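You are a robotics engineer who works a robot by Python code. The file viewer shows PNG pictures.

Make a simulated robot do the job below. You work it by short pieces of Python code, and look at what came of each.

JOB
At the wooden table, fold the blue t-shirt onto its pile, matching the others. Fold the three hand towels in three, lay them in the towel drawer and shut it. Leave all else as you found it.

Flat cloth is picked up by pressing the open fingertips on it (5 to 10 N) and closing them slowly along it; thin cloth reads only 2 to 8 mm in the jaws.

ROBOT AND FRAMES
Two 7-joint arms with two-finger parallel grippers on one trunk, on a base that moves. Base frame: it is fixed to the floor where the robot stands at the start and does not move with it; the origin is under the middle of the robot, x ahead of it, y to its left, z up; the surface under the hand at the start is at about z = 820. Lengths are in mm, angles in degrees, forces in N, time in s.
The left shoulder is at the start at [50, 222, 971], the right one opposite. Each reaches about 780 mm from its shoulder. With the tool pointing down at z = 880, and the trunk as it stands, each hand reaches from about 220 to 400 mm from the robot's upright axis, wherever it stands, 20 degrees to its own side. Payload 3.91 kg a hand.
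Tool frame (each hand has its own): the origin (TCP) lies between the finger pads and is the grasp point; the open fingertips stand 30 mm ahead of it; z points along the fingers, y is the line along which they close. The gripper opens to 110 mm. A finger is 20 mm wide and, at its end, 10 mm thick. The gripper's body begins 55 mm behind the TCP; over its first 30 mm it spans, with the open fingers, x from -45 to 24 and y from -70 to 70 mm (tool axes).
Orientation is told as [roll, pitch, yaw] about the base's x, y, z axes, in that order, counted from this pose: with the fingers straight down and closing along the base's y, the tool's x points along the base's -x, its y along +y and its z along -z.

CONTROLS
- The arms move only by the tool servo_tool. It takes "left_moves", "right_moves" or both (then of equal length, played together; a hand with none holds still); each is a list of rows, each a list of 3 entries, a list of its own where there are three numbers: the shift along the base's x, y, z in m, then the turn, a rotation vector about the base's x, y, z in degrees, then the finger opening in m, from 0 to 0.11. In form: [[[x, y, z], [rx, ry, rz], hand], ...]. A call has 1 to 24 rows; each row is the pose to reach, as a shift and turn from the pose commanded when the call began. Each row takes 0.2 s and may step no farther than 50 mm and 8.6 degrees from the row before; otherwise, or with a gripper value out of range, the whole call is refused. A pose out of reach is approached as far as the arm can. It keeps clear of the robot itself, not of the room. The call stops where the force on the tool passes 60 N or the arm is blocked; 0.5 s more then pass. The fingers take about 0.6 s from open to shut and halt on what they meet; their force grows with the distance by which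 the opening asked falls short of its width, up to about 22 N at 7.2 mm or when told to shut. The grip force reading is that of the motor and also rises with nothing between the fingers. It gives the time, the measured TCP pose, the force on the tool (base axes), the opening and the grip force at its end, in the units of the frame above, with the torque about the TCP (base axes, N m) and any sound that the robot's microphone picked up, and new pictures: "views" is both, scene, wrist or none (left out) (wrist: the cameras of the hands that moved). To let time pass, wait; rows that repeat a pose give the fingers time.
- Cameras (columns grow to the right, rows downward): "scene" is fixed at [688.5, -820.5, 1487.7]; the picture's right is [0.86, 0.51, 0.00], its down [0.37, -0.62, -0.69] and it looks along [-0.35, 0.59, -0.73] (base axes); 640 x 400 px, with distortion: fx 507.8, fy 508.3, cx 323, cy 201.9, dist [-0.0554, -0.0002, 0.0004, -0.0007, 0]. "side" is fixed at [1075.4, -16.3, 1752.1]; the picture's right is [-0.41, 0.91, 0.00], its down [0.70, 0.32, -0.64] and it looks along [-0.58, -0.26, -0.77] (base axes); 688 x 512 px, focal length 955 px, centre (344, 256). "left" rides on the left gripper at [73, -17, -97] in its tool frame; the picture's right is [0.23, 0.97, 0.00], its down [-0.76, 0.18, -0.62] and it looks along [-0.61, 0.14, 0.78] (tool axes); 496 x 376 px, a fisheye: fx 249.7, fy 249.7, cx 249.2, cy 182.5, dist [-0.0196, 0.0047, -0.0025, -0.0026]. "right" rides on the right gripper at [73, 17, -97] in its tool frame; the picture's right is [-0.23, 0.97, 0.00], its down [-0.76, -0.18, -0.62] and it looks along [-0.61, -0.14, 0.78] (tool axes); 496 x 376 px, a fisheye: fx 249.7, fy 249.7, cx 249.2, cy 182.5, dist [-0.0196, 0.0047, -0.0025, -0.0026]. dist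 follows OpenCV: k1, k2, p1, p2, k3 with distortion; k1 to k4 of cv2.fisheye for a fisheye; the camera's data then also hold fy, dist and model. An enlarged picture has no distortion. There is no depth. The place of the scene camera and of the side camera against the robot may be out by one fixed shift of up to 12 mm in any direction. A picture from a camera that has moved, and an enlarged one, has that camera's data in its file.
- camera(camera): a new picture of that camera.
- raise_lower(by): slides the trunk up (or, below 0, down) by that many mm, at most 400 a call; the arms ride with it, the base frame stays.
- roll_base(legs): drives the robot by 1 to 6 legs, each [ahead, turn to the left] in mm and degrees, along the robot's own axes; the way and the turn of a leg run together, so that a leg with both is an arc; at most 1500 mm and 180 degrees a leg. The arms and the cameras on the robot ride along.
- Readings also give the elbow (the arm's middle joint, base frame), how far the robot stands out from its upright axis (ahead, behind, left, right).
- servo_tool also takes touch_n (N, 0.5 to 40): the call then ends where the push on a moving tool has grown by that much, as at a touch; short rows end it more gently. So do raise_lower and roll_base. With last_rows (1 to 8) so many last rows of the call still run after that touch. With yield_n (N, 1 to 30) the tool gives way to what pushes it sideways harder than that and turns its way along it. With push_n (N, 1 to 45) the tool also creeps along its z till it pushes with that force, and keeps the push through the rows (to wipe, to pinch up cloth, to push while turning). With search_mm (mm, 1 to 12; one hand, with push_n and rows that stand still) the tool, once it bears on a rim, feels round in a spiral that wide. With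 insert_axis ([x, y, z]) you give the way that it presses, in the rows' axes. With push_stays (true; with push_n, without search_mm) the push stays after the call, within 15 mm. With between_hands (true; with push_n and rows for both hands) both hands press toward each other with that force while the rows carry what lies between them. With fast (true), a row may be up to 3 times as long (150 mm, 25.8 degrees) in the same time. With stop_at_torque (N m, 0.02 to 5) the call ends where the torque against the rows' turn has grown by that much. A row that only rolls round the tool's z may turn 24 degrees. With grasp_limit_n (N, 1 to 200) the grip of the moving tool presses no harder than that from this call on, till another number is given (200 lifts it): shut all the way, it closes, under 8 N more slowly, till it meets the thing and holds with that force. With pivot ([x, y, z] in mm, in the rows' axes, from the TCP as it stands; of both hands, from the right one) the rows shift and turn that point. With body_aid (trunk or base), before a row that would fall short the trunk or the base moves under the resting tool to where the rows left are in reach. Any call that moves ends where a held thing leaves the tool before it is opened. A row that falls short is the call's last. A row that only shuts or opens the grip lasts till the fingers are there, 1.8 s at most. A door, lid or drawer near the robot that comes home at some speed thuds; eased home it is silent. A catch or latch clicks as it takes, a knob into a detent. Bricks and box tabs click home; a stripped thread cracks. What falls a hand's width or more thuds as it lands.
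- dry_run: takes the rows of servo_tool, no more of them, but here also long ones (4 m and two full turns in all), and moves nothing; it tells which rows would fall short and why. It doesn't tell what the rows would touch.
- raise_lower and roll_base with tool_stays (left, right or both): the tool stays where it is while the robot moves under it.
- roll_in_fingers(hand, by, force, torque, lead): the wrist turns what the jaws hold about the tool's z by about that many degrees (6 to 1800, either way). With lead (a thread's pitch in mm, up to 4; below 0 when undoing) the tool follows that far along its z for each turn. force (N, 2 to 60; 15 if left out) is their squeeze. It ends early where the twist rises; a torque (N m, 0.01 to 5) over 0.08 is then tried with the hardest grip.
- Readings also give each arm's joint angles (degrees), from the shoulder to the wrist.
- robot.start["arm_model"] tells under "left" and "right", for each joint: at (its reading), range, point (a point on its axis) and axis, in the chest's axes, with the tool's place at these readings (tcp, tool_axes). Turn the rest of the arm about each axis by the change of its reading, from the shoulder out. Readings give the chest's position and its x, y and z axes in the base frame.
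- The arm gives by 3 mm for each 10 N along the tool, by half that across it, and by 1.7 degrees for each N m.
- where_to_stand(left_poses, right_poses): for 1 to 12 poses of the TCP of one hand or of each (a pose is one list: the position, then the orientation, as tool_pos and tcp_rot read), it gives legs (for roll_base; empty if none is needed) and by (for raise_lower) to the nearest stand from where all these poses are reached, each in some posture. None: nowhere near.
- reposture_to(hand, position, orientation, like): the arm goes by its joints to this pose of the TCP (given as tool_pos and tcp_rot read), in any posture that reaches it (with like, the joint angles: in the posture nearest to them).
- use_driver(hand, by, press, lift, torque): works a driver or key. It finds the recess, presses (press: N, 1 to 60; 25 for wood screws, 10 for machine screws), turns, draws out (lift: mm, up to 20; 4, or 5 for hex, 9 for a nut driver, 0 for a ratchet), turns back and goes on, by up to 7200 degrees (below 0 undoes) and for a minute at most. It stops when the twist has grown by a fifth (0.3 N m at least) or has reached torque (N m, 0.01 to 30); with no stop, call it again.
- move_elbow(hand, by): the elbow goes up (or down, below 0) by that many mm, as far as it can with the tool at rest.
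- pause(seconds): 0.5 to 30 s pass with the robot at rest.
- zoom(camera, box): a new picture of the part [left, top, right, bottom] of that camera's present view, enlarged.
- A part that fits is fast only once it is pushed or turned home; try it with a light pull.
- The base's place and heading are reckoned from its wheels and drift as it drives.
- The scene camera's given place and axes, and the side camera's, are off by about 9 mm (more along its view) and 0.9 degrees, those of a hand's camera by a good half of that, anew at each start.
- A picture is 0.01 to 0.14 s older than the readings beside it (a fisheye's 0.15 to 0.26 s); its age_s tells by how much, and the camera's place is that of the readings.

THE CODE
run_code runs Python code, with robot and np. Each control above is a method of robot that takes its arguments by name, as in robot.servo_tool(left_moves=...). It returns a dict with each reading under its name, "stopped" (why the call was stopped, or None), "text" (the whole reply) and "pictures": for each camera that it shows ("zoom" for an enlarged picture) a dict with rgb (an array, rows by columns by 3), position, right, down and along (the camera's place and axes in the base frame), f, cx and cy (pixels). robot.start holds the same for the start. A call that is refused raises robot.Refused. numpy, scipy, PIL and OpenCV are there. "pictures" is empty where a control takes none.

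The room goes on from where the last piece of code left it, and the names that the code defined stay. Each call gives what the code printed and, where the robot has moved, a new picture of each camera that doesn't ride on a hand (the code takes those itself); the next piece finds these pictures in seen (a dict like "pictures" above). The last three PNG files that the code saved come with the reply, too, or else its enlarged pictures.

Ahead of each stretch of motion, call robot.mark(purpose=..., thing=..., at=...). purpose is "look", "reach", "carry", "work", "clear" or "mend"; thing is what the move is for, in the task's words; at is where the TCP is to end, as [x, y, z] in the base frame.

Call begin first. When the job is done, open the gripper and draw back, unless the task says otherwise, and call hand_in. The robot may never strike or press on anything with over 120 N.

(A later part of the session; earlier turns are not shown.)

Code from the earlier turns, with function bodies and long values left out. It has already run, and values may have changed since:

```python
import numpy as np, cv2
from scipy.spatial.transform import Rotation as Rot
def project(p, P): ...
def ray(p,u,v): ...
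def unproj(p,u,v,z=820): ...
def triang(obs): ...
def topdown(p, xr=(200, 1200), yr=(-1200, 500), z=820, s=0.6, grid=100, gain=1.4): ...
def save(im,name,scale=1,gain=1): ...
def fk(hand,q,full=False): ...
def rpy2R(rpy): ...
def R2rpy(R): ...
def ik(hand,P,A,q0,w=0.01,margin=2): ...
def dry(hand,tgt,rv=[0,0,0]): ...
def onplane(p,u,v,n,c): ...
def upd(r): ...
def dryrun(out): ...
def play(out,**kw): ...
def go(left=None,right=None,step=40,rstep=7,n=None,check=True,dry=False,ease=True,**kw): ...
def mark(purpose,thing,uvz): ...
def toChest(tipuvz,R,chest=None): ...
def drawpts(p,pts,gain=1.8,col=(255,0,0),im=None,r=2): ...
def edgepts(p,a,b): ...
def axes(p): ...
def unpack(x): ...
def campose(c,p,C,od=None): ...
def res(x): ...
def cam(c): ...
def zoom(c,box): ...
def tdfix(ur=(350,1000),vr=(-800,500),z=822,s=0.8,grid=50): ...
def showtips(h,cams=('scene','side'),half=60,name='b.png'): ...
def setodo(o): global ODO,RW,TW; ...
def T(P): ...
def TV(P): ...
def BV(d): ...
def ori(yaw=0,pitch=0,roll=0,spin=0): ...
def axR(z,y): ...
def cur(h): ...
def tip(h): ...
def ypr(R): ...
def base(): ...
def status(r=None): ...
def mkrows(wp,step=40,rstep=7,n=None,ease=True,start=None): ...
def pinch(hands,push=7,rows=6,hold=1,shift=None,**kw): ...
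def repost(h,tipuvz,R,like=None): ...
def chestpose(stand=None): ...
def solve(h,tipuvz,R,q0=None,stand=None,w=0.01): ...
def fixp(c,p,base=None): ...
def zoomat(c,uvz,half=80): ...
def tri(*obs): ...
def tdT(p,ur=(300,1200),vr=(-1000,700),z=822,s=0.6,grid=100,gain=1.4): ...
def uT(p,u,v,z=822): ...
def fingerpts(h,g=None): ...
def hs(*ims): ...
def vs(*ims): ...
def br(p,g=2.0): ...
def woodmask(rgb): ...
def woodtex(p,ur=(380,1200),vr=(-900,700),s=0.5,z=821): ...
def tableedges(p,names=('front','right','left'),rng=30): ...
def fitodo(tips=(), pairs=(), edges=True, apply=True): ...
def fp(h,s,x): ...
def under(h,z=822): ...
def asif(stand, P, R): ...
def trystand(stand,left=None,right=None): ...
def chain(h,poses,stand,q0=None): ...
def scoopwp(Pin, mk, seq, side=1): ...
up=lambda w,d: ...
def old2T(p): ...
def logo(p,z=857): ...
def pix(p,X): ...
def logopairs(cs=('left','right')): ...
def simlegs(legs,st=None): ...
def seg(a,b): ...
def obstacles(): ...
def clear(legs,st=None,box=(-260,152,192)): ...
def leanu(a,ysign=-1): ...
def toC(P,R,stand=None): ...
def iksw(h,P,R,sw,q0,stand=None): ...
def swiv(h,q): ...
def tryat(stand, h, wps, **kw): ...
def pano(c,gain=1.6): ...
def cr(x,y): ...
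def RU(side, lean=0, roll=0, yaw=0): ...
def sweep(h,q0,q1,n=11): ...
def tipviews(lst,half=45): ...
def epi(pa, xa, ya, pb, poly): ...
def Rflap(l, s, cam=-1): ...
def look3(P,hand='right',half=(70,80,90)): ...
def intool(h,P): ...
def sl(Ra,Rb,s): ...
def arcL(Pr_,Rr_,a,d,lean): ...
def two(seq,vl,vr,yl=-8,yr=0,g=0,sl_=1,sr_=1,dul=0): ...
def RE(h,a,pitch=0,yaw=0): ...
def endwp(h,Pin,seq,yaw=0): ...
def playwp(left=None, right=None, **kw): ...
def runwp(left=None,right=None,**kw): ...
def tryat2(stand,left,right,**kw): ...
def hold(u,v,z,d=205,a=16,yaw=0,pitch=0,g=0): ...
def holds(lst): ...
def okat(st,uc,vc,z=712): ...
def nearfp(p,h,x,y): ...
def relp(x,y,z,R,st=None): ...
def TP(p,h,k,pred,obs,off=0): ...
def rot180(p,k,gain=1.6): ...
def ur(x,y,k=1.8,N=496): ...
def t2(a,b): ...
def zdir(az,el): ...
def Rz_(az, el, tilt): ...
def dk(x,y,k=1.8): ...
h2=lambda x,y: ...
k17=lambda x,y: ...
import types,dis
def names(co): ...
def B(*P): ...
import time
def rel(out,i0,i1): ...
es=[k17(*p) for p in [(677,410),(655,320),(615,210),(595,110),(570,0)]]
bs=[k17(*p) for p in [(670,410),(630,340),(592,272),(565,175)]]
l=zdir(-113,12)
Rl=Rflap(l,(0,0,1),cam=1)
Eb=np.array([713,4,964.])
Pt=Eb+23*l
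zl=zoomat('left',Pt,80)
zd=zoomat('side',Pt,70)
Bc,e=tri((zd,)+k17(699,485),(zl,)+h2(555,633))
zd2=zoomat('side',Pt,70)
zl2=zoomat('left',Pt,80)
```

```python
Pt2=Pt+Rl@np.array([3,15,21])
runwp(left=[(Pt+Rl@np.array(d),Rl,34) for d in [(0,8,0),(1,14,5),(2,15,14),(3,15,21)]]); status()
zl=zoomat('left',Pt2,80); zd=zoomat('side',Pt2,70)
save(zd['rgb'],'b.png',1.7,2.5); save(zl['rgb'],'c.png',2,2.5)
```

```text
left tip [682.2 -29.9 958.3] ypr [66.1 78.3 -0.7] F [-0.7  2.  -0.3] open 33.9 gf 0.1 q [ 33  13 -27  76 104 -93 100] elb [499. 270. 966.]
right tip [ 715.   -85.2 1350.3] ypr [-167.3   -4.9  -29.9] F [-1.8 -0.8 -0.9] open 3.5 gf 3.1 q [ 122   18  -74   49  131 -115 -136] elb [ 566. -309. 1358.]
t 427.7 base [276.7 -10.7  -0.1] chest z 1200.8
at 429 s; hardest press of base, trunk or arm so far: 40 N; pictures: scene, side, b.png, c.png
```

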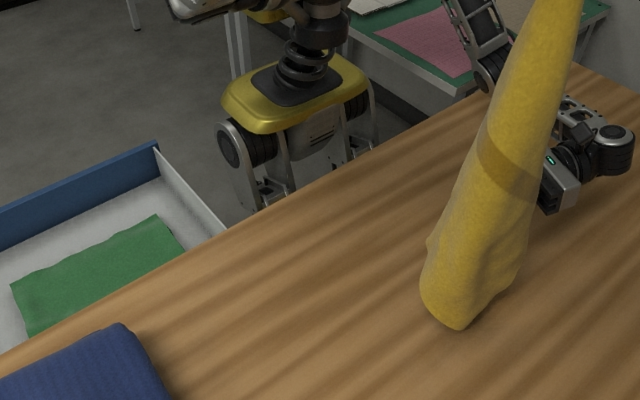

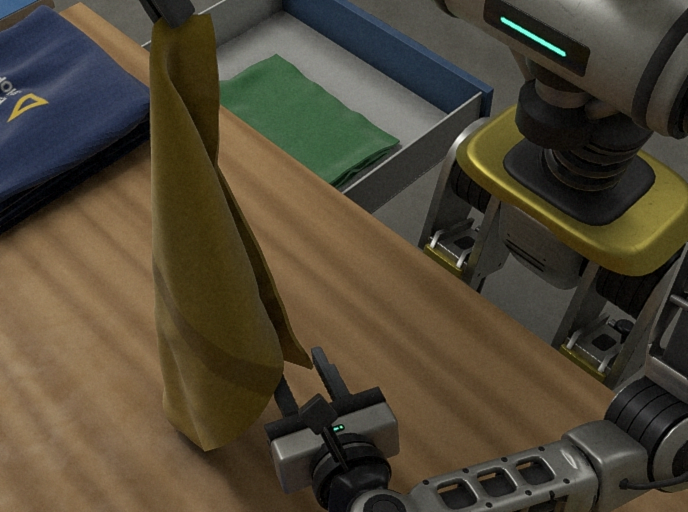

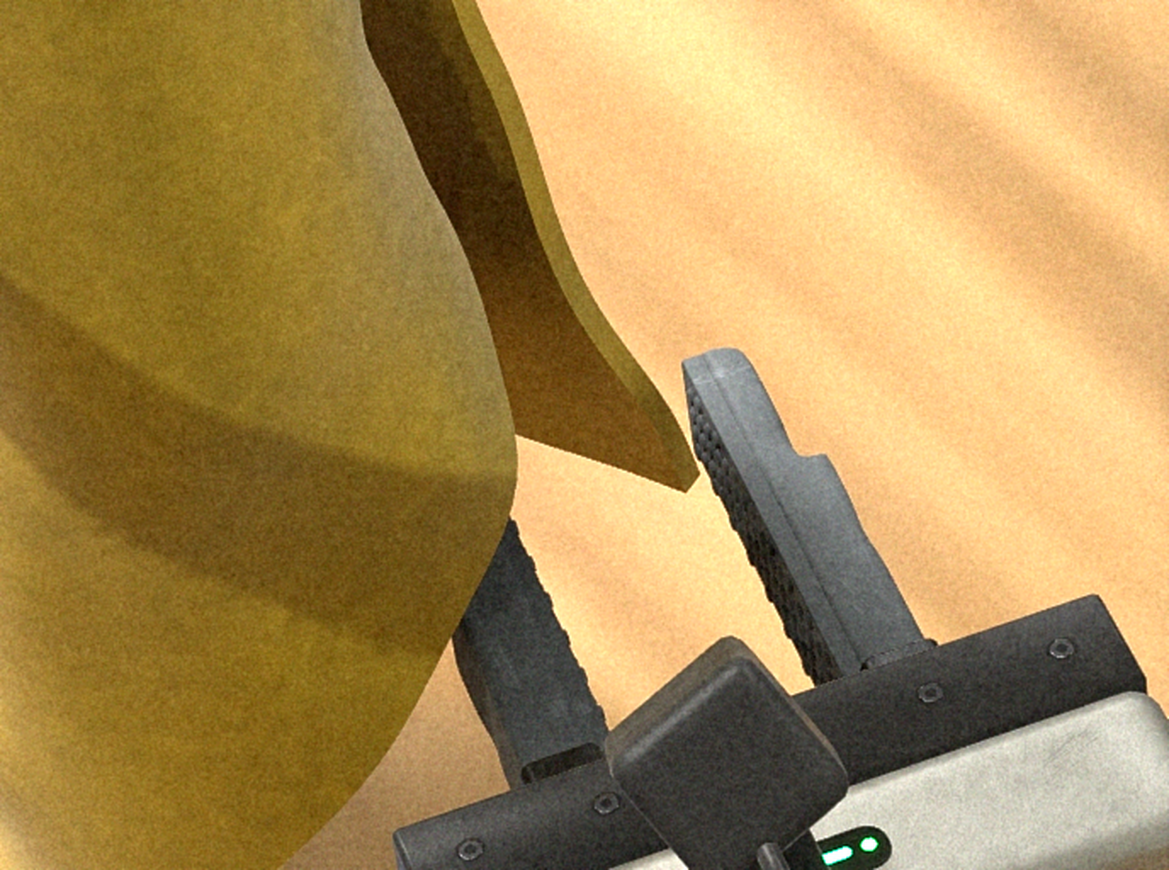

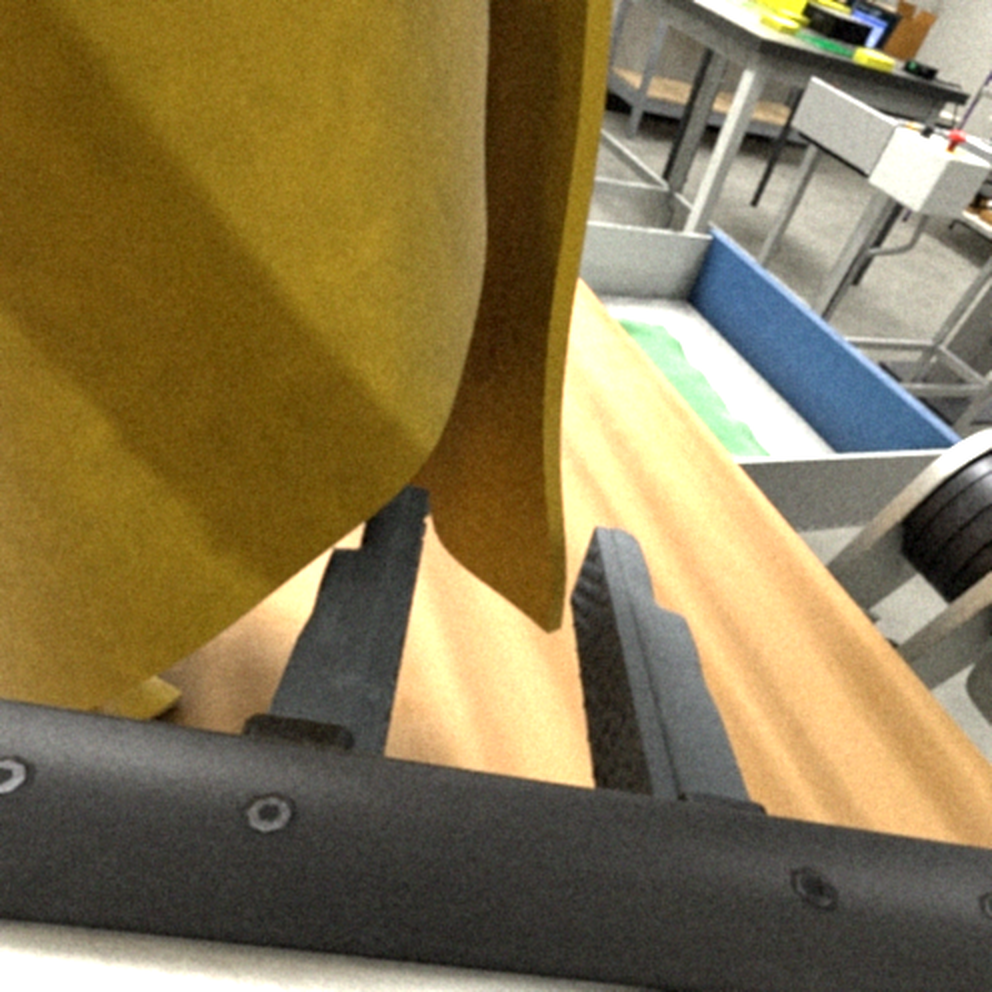

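```python
Bc,e=tri((zd,)+k17(692,485),(zl,)+h2(556,628)); print(Bc,e,intool('left',Bc))
ls=[h2(*p) for p in [(556,628),(556,540),(552,440),(556,340),(575,200),(595,50),(598,0)]]
for p in [(660,415),(610,350),(560,265),(520,150),(470,20)]:
    P,e=epi(zd,*k17(*p),zl,ls); print('edge',P,e,intool('left',P))
ls=[h2(*p) for p in [(552,630),(500,595),(450,555),(432,520)]]
for p in [(640,475),(580,455),(520,436)]:
    P,e=epi(zd,*k17(*p),zl,ls); print('bottom',P,e,intool('left',P))
ls=[h2(*p) for p in [(470,350),(450,410),(425,465),(380,510),(300,570),(240,615),(150,680)]]
for p in [(516,480),(510,520),(480,580),(452,640),(400,730),(300,850)]:
    P,e=epi(zd,*k17(*p),zl,ls); print('inner',P,e,intool('left',P))
print('stripe end',tri((zd,)+k17(516,475),(zl,)+h2(436,448)),tri((zd,)+k17(445,650),(zl,)+h2(265,595)))
```

```text
[672.5 -16.3 947.8] [0.2 0.2] [-12.   14.4  -6.4]
edge [669.5 -26.9 953.5] 0.0 [-4.2 12.9  3.2]
edge [679.  -26.9 982.2] 0.0 [23.1  4.1 -6.3]
edge [ 702.1   -9.2 1047. ] 0.0 [ 81.4 -10.3 -44.3]
edge [ 691.2  -29.9 1044.5] 0.0 [ 83.7  -8.5 -20.9]
edge [ 680.3  -52.7 1044.7] 0.2 [89.  -7.4  3.8]
bottom [675.5 -25.8 943.5] 0.1 [-14.7   7.8   1.9]
bottom [677.8 -37.9 938.5] 0.1 [-17.6   1.   12.9]
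bottom [681.1 -49.  935.6] 0.0 [-18.6  -6.4  22.2]
inner [711.3 -12.1 996.6] 0.1 [ 31.8 -19.8 -35. ]
inner [716.2  -8.3 995.1] 0.1 [ 29.2 -22.8 -40. ]
inner [724.   -6.9 988.4] 0.0 [ 21.8 -29.4 -42.9]
inner [732.1  -4.6 983.4] 0.1 [ 15.8 -35.9 -47.1]
inner [744.4  -3.5 973. ] 0.1 [  4.4 -46.7 -50.7]
inner [756.4 -17.4 942. ] 4.2 [-24.4 -63.2 -36.5]
stripe end (array([ 711.4,  -10.5, 1000.9]), array([1.1, 1.1])) (array([734.4,  -4. , 982.4]), array([0.7, 0.7]))
at 429 s; hardest press of base, trunk or arm so far: 40 N; pictures: none, as the robot has not moved
```

```python
Pt3=Pt2+Rl@np.array([2,11,-3])
runwp(left=[(Pt2+Rl@np.array(d),Rl,g) for d,g in [((1,6,-2),46),((2,11,-3),56)]]); status()
time.sleep(1.5)
zl=zoomat('left',Pt3,80); zd=zoomat('side',Pt3,70)
save(zd['rgb'],'b.png',1.7,2.5); save(zl['rgb'],'c.png',2,2.5)
```

```text
left tip [673.3 -23.2 959.6] ypr [67.9 77.6  1. ] F [-3.4 -0.3 -0.6] open 56.2 gf 0.1 q [ 31  15 -26  80 104 -93 102] elb [492. 278. 963.]
right tip [ 714.8  -85.1 1350.4] ypr [-167.3   -4.9  -29.9] F [-1.8 -0.8 -0.9] open 3.5 gf 3.5 q [ 122   18  -74   49  131 -115 -136] elb [ 566. -309. 1358.]
t 429.6 base [276.7 -10.7  -0.1] chest z 1200.8
at 433 s; hardest press of base, trunk or arm so far: 40 N; pictures: scene, side, b.png, c.png
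```

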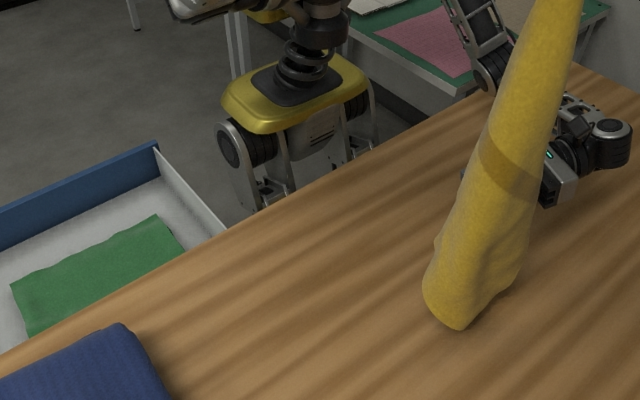

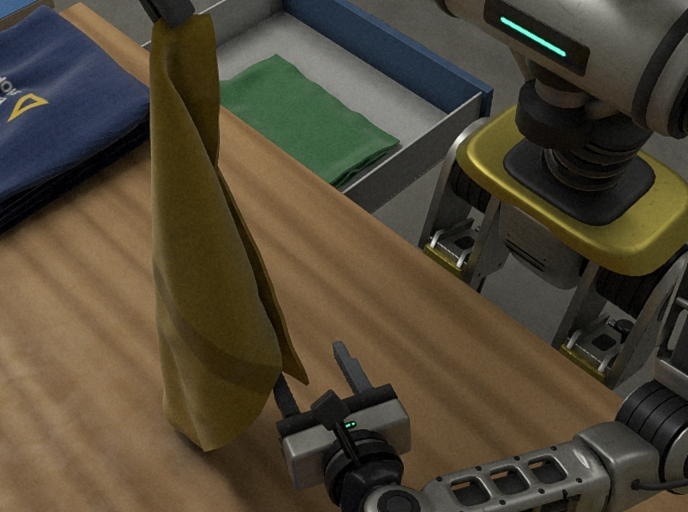

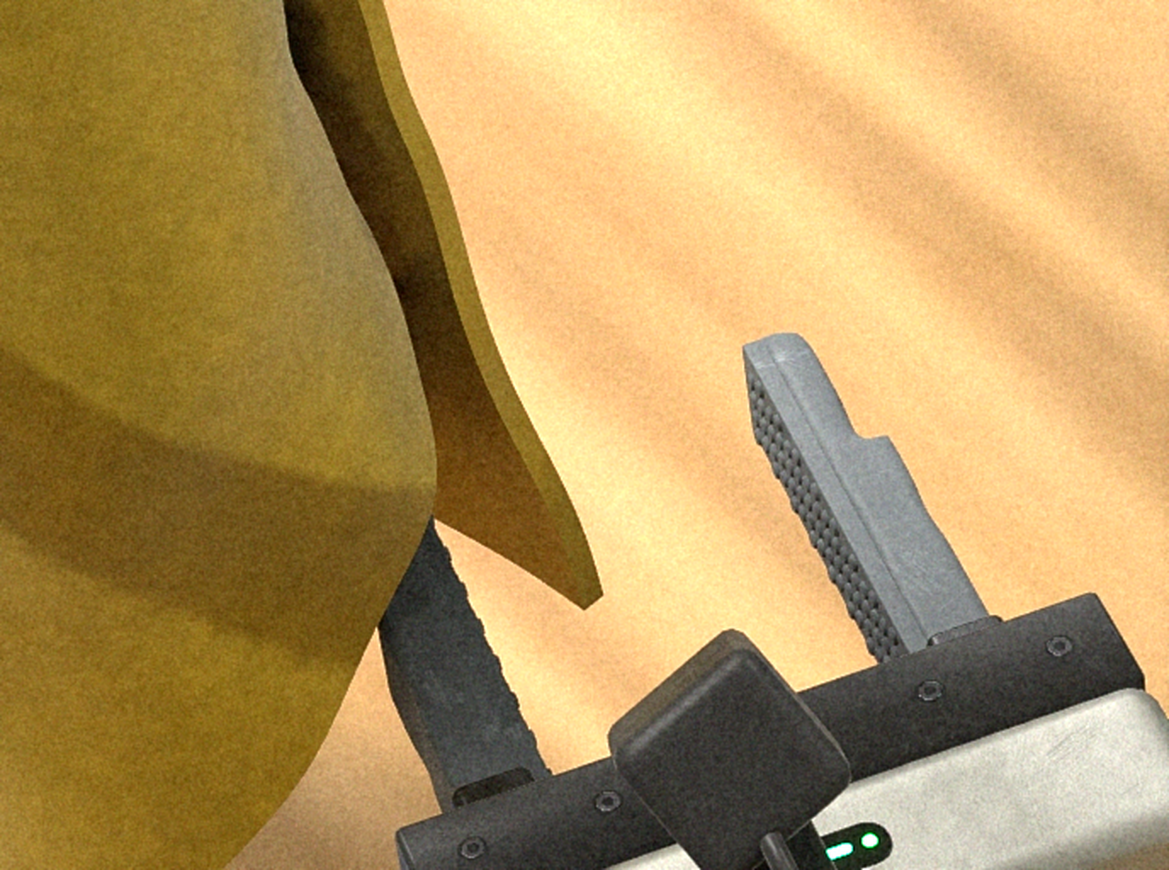

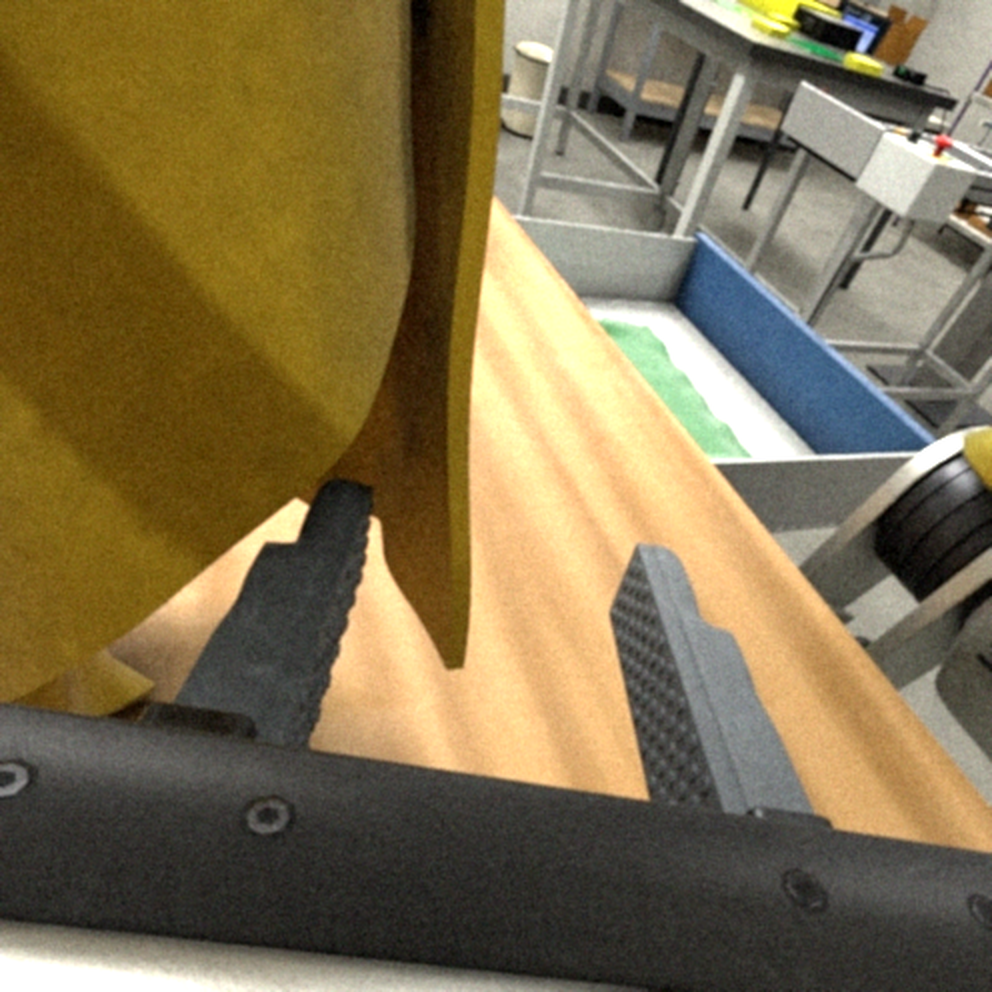

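```python
Bc,e=tri((zd,)+k17(594,603),(zl,)+h2(455,667)); bt=intool('left',Bc); print(Bc,e,bt)
dz=float(np.clip(bt[2]+25,0,8)); dy=float(bt[1]-3)
runwp(left=[(Pt3+Rl@np.array([s*1,s*dy,s*dz]),Rl,g) for s,g in [(0.5,42),(1,26),(1,12),(1,0),(1,0)]]); status()
zl=zoomat('left',Pt3,80); zd=zoomat('side',Pt3,70)
save(np.hstack([zd['rgb'][:496],zl['rgb']]),'a.png',1.4,2.5)
```

```text
[687.4  -6.7 946. ] [0.4 0.4] [-17.6  -6.5 -17.3]
left tip [678.3 -34.8 960.1] ypr [66.4 78.1 -0.7] F [-3.6  0.5 -0.9] open 4.3 gf 4.5 q [ 32  13 -27  78 103 -92 102] elb [497. 269. 964.]
right tip [ 714.9  -85.2 1350.3] ypr [-167.3   -4.9  -29.9] F [-1.8 -0.6 -0.9] open 3.5 gf 2.6 q [ 122   18  -74   49  131 -115 -136] elb [ 566. -309. 1358.]
t 439.0 base [276.7 -10.7  -0.1] chest z 1200.8
at 439 s; hardest press of base, trunk or arm so far: 40 N; pictures: scene, side, a.png
```

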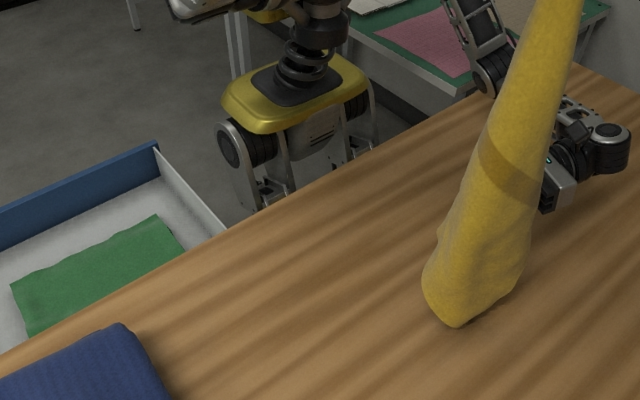

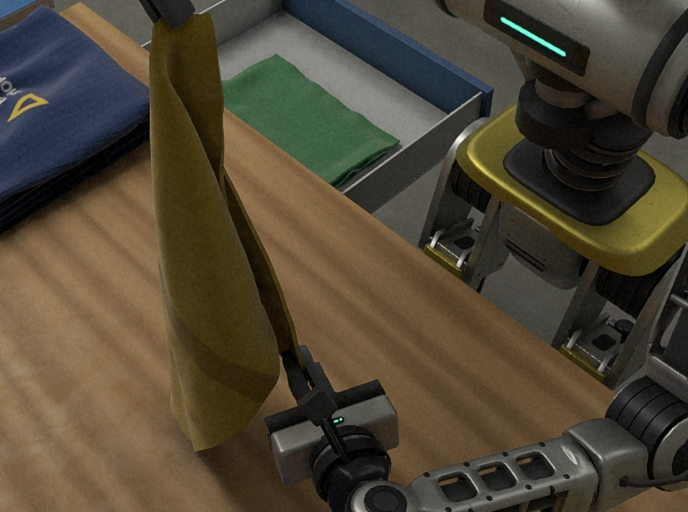

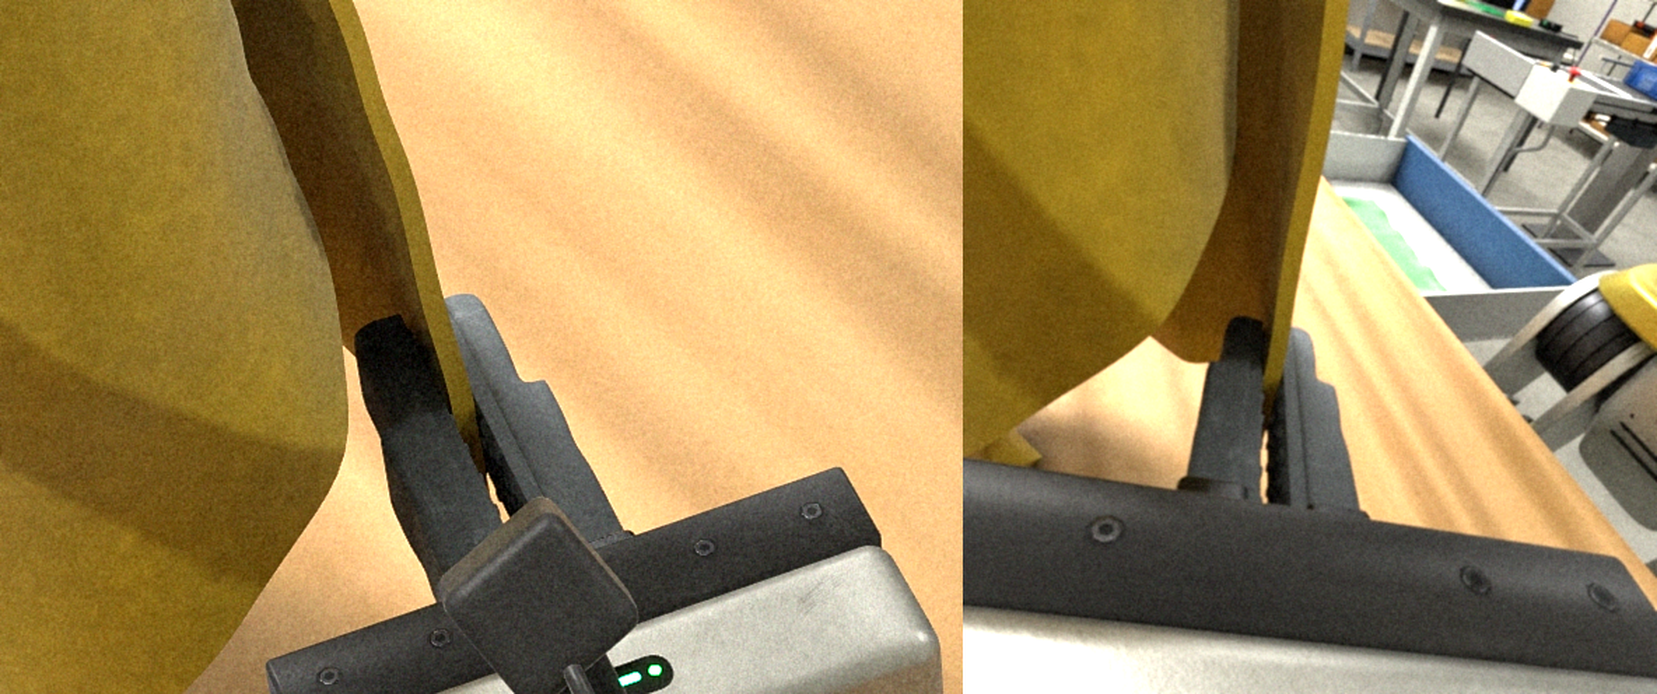

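```python
Rl0=cur('left')[1]; Rr0=cur('right')[1]
def Rr_un(yaw,pitch,roll=0):
    # vertical hand yawed, then tipped outward
    return Rot.from_euler('x',roll,degrees=True).as_matrix()@Rot.from_euler('y',pitch,degrees=True).as_matrix()@ori(yaw,0,0)
print(np.degrees(Rot.from_matrix(Rr_un(193,0,30)@Rr0.T).magnitude()))
WL=[((712,40,1020),sl(Rl0,RU(1,22,-12),0.3),0),((775,50,1120),sl(Rl0,RU(1,22,-12),0.7),0),((825,-8,1165),RU(1,24,-12),0),((828,-8,1120),RU(1,26,-10),0)]
WR=[((735,-150,1345),Rr_un(160,-12,24),0),((785,-280,1310),Rr_un(115,-24,16),0),((825,-398,1215),Rr_un(75,-26,10),0),((828,-403,1145),Rr_un(55,-26,8),0)]
for a,b in zip(WL,WR): print(np.linalg.norm(np.subtract(a[0],b[0])),solve('left',*a[:2])[:3],solve('right',*b[:2])[:3])
go(left=WL,right=WR,rstep=8,dry=True)
o_=mkrows({'left':WL,'right':WR},40,8,None,True)
print([round(np.linalg.norm((o_['left'][0][i]+30*o_['left'][1][i][:,2])-(o_['right'][0][i]+30*o_['right'][1][i][:,2]))) for i in range(len(o_['left'][0]))])
```

```text
11.454407050678038
377.1657460586791 (array([ 39.7,  25.5, -23.7,  94.9,  94.7, -93.1, 121.1]), np.float64(0.0), np.float64(0.0)) (array([ 126.9,   34.8,  -79.2,   71.2,  120.1, -102.2, -107. ]), np.float64(0.0), np.float64(0.0))
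380.9199390948182 (array([  65.8,   21.6,  -31.9,   94.5,   75.2, -104.4,  141.4]), np.float64(0.0), np.float64(0.0)) (array([125.6,  48.4, -84.2,  74.8, 106.6, -98.2, -78.6]), np.float64(0.0), np.float64(0.0))
393.19206502675 (array([  87.2,    9.6,  -53.1,   80. ,   61.6, -103.8,  151.3]), np.float64(0.0), np.float64(0.0)) (array([116.1,  58.9, -88.1,  72.3,  98.2, -89.5, -57.2]), np.float64(0.0), np.float64(0.0))
395.790348543266 (array([  78.4,    8.4,  -50.7,   84.6,   51.3, -104.5,  149.9]), np.float64(0.0), np.float64(0.0)) (array([108.5,  63.8, -89.3,  80.3,  94.7, -81.2, -35.9]), np.float64(0.0), np.float64(0.0))
19 rows: every row is in reach
[392, 387, 383, 381, 378, 374, 369, 367, 368, 373, 381, 388, 391, 392, 393, 393, 394, 396, 396]
at 439 s; hardest press of base, trunk or arm so far: 40 N; pictures: scene, side
```

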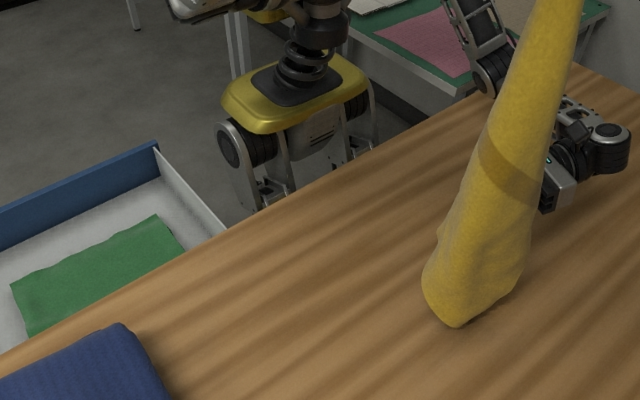

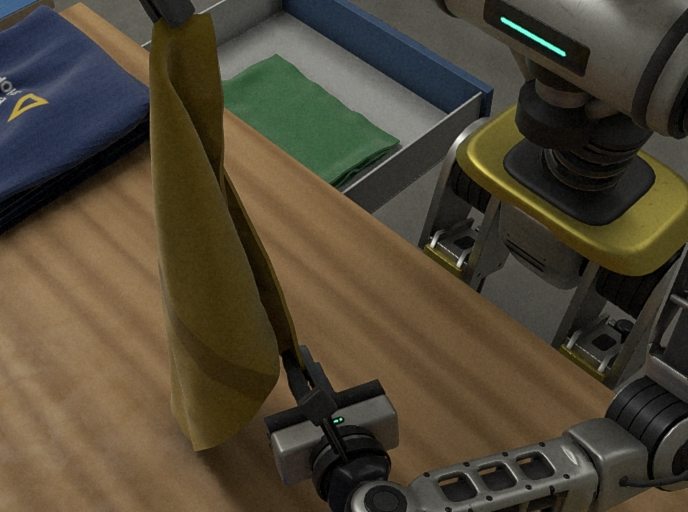

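```python
WL[2]=((815,0,1160),RU(1,24,-12),0); WR[2]=((815,-385,1225),Rr_un(78,-26,10),0)
WL[3]=((828,-8,1150),RU(1,26,-10),0); WR[3]=((828,-403,1175),Rr_un(50,-26,8),0)
mark('work','yellow hand towel',(828,-403,1175))
go(left=WL,right=WR,rstep=8); status()
time.sleep(1.5)
sd=cam('side'); sc=cam('scene'); pl=cam('left'); pr=cam('right')
save(sd['rgb'],'a.png',1.6,2); save(sc['rgb'],'b.png',1.8,1.7); save(np.hstack([pl['rgb'],pr['rgb']]),'c.png',1.5,1.6)
```

```text
left tip [ 828.    -8.2 1150.4] ypr [ 90.2  10.3 -25.9] F [-1.5 -1.  -0.1] open 4.3 gf 4.5 q [  85    9  -52   82   57 -104  151] elb [ 622.  239. 1183.]
right tip [ 828.  -402.3 1175. ] ypr [ 51.1 -22.9 -15.6] F [-1.3  0.8  0.8] open 3.5 gf 2.9 q [ 120   62 -101   78  100  -81  -32] elb [ 464. -487. 1276.]
t 443.3 base [276.7 -10.7  -0.1] chest z 1199.5
at 447 s; hardest press of base, trunk or arm so far: 40 N; pictures: scene, side, a.png, b.png, c.png
```

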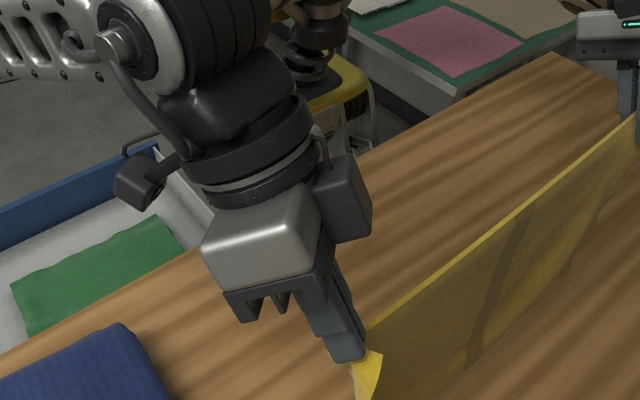

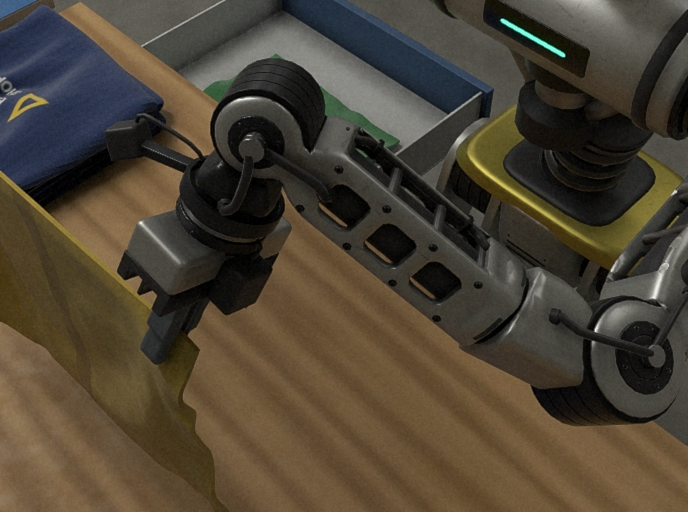

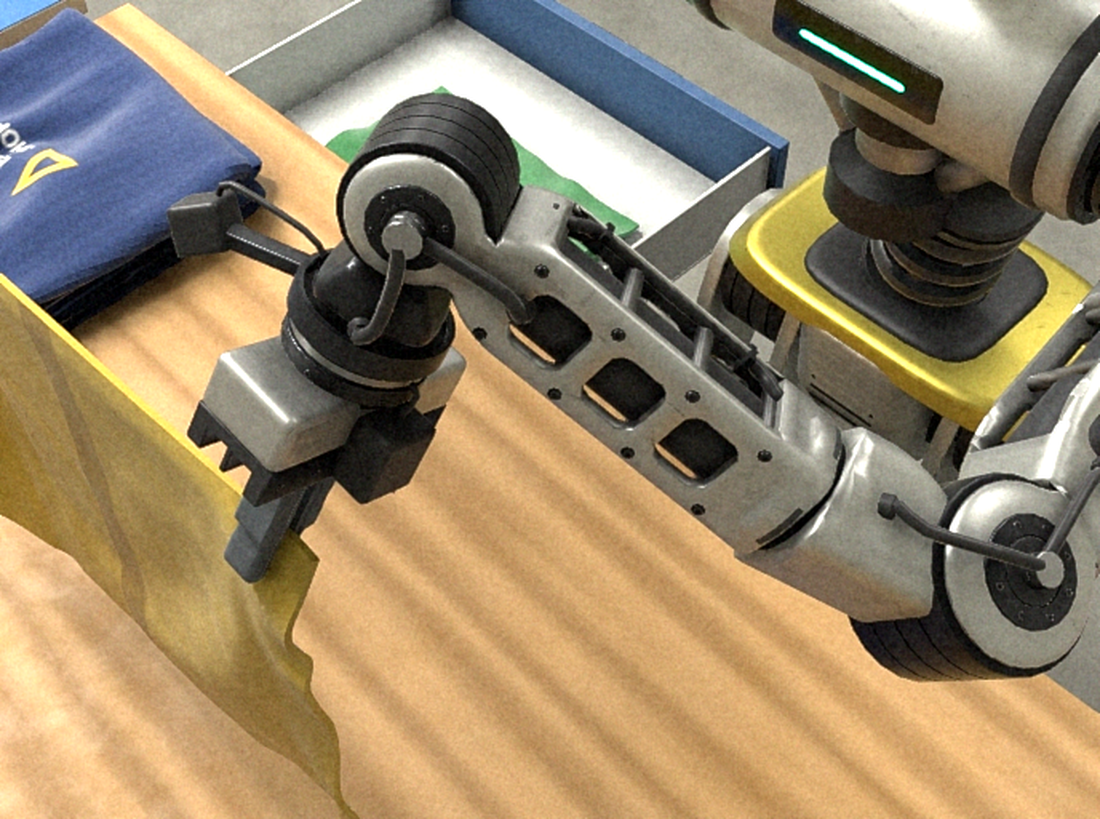

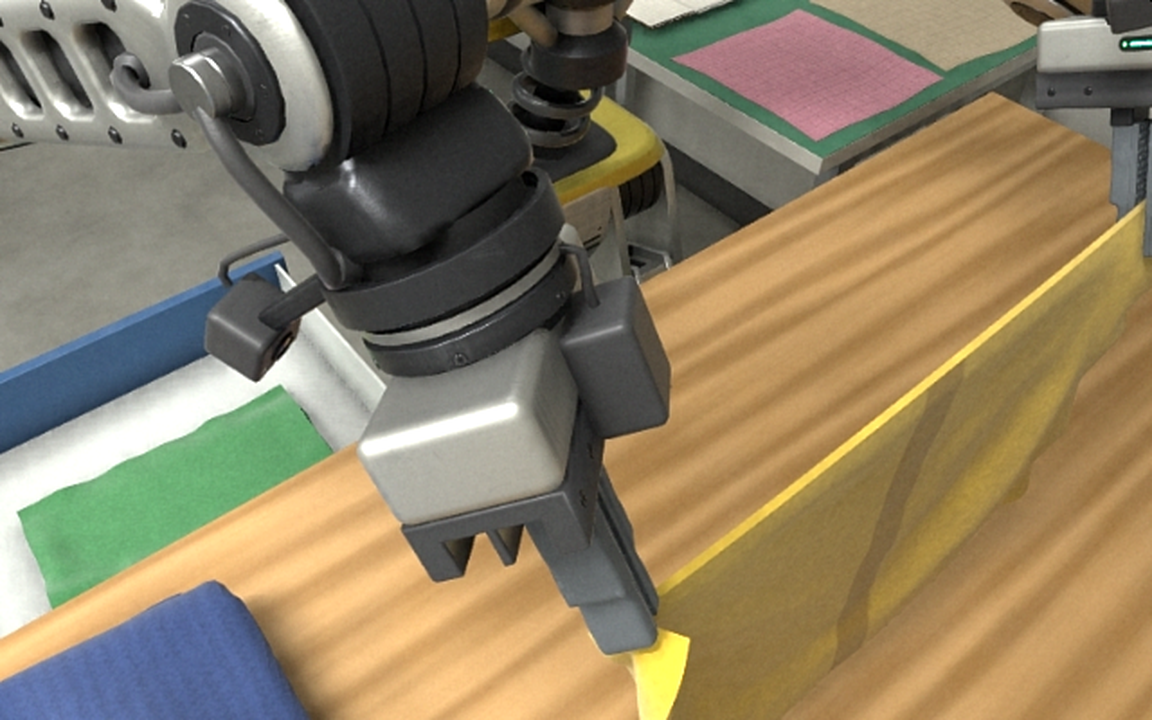

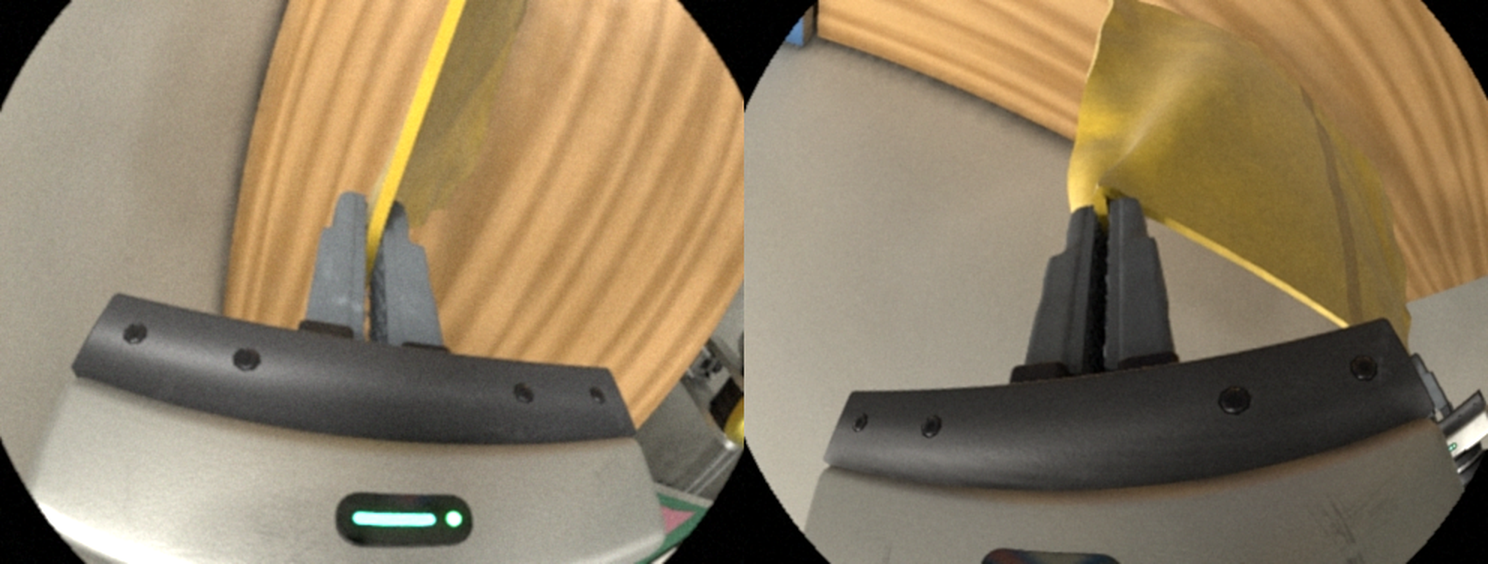

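```python
LL=[(826,1100,26),(808,1068,27),(755,1025,28),(690,965,29),(625,900,30),(580,858,30),(564,838,30)]
RRs=[(826,1120,40),(806,1088,34),(750,1040,26),(680,975,17),(610,905,8),(562,858,2),(545,836,0)]
WL=[((u,-8,z),RU(1,a,-10),0) for u,z,a in LL]
WR=[((u,-401,z),Rr_un(y,-26,6),0) for u,z,y in RRs]
go(left=WL,right=WR,step=34,dry=True)
print(solve('left',*WL[-1][:2]),solve('right',*WR[-1][:2]))
for P in [(808,5,822),(808,-15,822)]: print(solve('right',P,ori(0,0,0)),solve('right',P,ori(0,-8,4)))
print(solve('left',(552,5,822),ori(0,0,0)))
print(' '.join(str(i.argval) for i in dis.get_instructions(pinch) if i.opname.startswith(('LOAD','STORE','CALL','BINARY_OP')) ))
```

```text
15 rows: every row is in reach
(array([ 19.1,  20.5, -75.2, 129.8,  -3.7, -98.8, 170. ]), np.float64(0.0), np.float64(0.0), array([424.1, 296.3, 931.4])) (array([ 108.1,  121.6, -141.9,  130.8,   53. ,  -44. ,   23.1]), np.float64(0.0), np.float64(0.0), array([ 190.2, -493.8, 1139.5]))
(array([  79.4,   -6.3, -109.7,   41.3,   97. ,  -69.9,   48. ]), np.float64(0.0), np.float64(0.0), array([ 611.9, -183.4, 1138.8])) (array([  80.4,    2. , -108.9,   58.6,   86.4,  -61.1,   59.7]), np.float64(0.0), np.float64(0.0), array([ 617.1, -226.6, 1143.6]))
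(array([  79.8,   -1.9, -109. ,   46.5,   95.4,  -69.6,   48.9]), np.float64(0.0), np.float64(0.0), array([ 615.3, -205.9, 1140.8])) (array([  80.7,    5.8, -108.6,   62.2,   85.5,  -60.8,   59.6]), np.float64(0.0), np.float64(0.0), array([ 617.3, -246. , 1145. ]))
(array([ 55.6,  20.2, -90.3, 116.1,  55.6, -93.1,  95.2]), np.float64(0.0), np.float64(0.0), array([ 561.8,  293.5, 1037.6]))
k hands h GC h ('g', 'g') hold 5 list np linspace g 0 rows 1 0 3 1 None 1 0 0 0 gs shift ('h', 'shift') np zeros 3 1 BV ('shift', 'h') 1 1000 11 d gs x c ('x', 'd') 1 ('x', 'g') 11 10 5 c c float c 1 c (0, 0, 0) float x 1 1000 11 c x ('k', 'h') _moves 0 None 0.0 GC h None upd robot servo_tool () push_n push k kw 1 1 c c x
at 447 s; hardest press of base, trunk or arm so far: 40 N; pictures: scene, side
```

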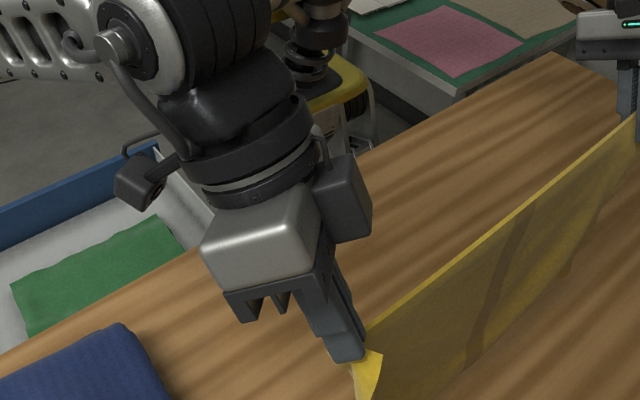

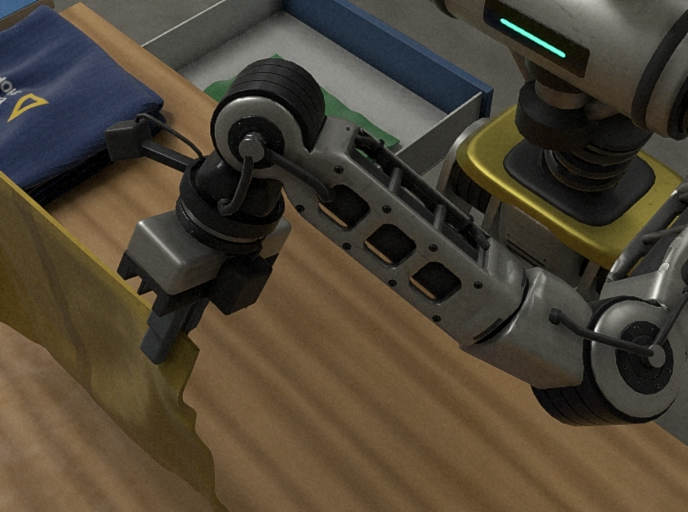

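```python
LL=[(826,1100,26),(808,1068,26),(755,1025,26),(690,965,25),(625,900,24),(580,858,23),(564,838,23)]
RRs=[(826,1120,42,-25),(806,1088,36,-23),(752,1040,28,-18),(682,975,18,-12),(614,905,9,-6),(568,858,3,-3),(552,836,0,-2)]
WL=[((u,-8,z),RU(1,a,-8,-4),0) for u,z,a in LL]
WR=[((u,-400,z),Rr_un(y,p,2),0) for u,z,y,p in RRs]
for h,W in (('left',WL),('right',WR)):
    q=None
    for w in W:
        o=solve(h,*w[:2],q0=q); q=o[0]
    print(h,o)
go(left=WL,right=WR,step=34,dry=True)
```

```text
left (array([  27.6,   21.3,  -75.8,  128.7,   12. , -100.1,  170. ]), np.float64(0.0), np.float64(0.0), array([461.8, 300.2, 949.9]))
right (array([  95.6,   94.1, -127.2,  122.9,   71.9,  -61.4,   32.9]), np.float64(0.0), np.float64(0.0), array([ 319.3, -532.1, 1187.1]))
15 rows: every row is in reach
at 447 s; hardest press of base, trunk or arm so far: 40 N; pictures: scene, side
```

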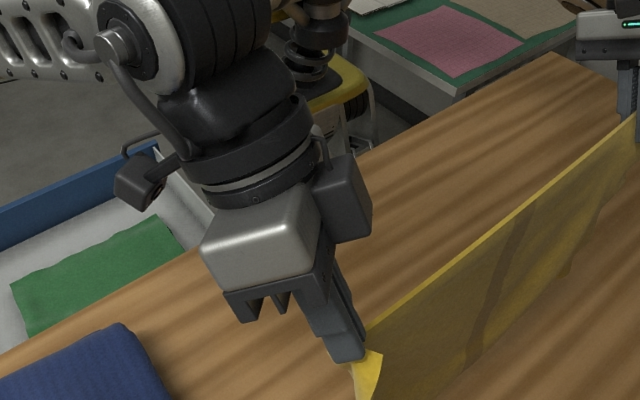

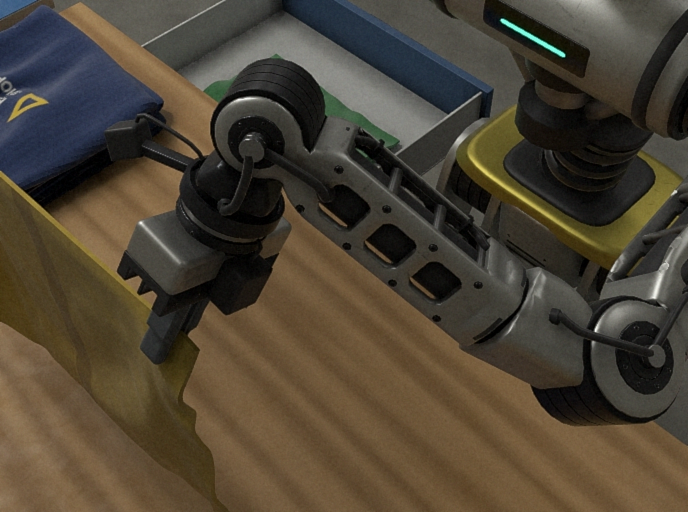

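```python
RRs=[(826,1120,42,-25),(808,1088,36,-23),(756,1040,28,-17),(692,975,18,-9),(630,905,9,-2),(590,860,3,3),(578,840,0,4)]
WL=[((u,-8,z),RU(1,a-2*i/6,-8,-2-i),0) for i,(u,z,a) in enumerate(LL)]
WR=[((u,-399+i*0.6,z),Rr_un(y,p,0),0) for i,(u,z,y,p) in enumerate(RRs)]
mark('carry','yellow hand towel',(564,-8,838))
go(left=WL,right=WR,step=32); status()
sd=cam('side'); sc=cam('scene')
save(sd['rgb'],'a.png',1.6,2); save(sc['rgb'],'b.png',1.8,1.7)
```

```text
left tip [564.1  -7.6 838. ] ypr [ 81.8   7.7 -21. ] F [-1.   0.1  1.5] open 4.3 gf 4.6 q [ 29  22 -75 128  17 -98 166] elb [467. 306. 956.]
right tip [ 577.8 -396.2  839.9] ypr [0.4 4.1 0.4] F [-1.8 -0.1  1.3] open 3.5 gf 2.8 q [  91   84 -120  116   79  -67   33] elb [ 372. -528. 1192.]
t 450.0 base [276.7 -10.7  -0.1] chest z 1200.8
at 450 s; hardest press of base, trunk or arm so far: 40 N; pictures: scene, side, a.png, b.png
```

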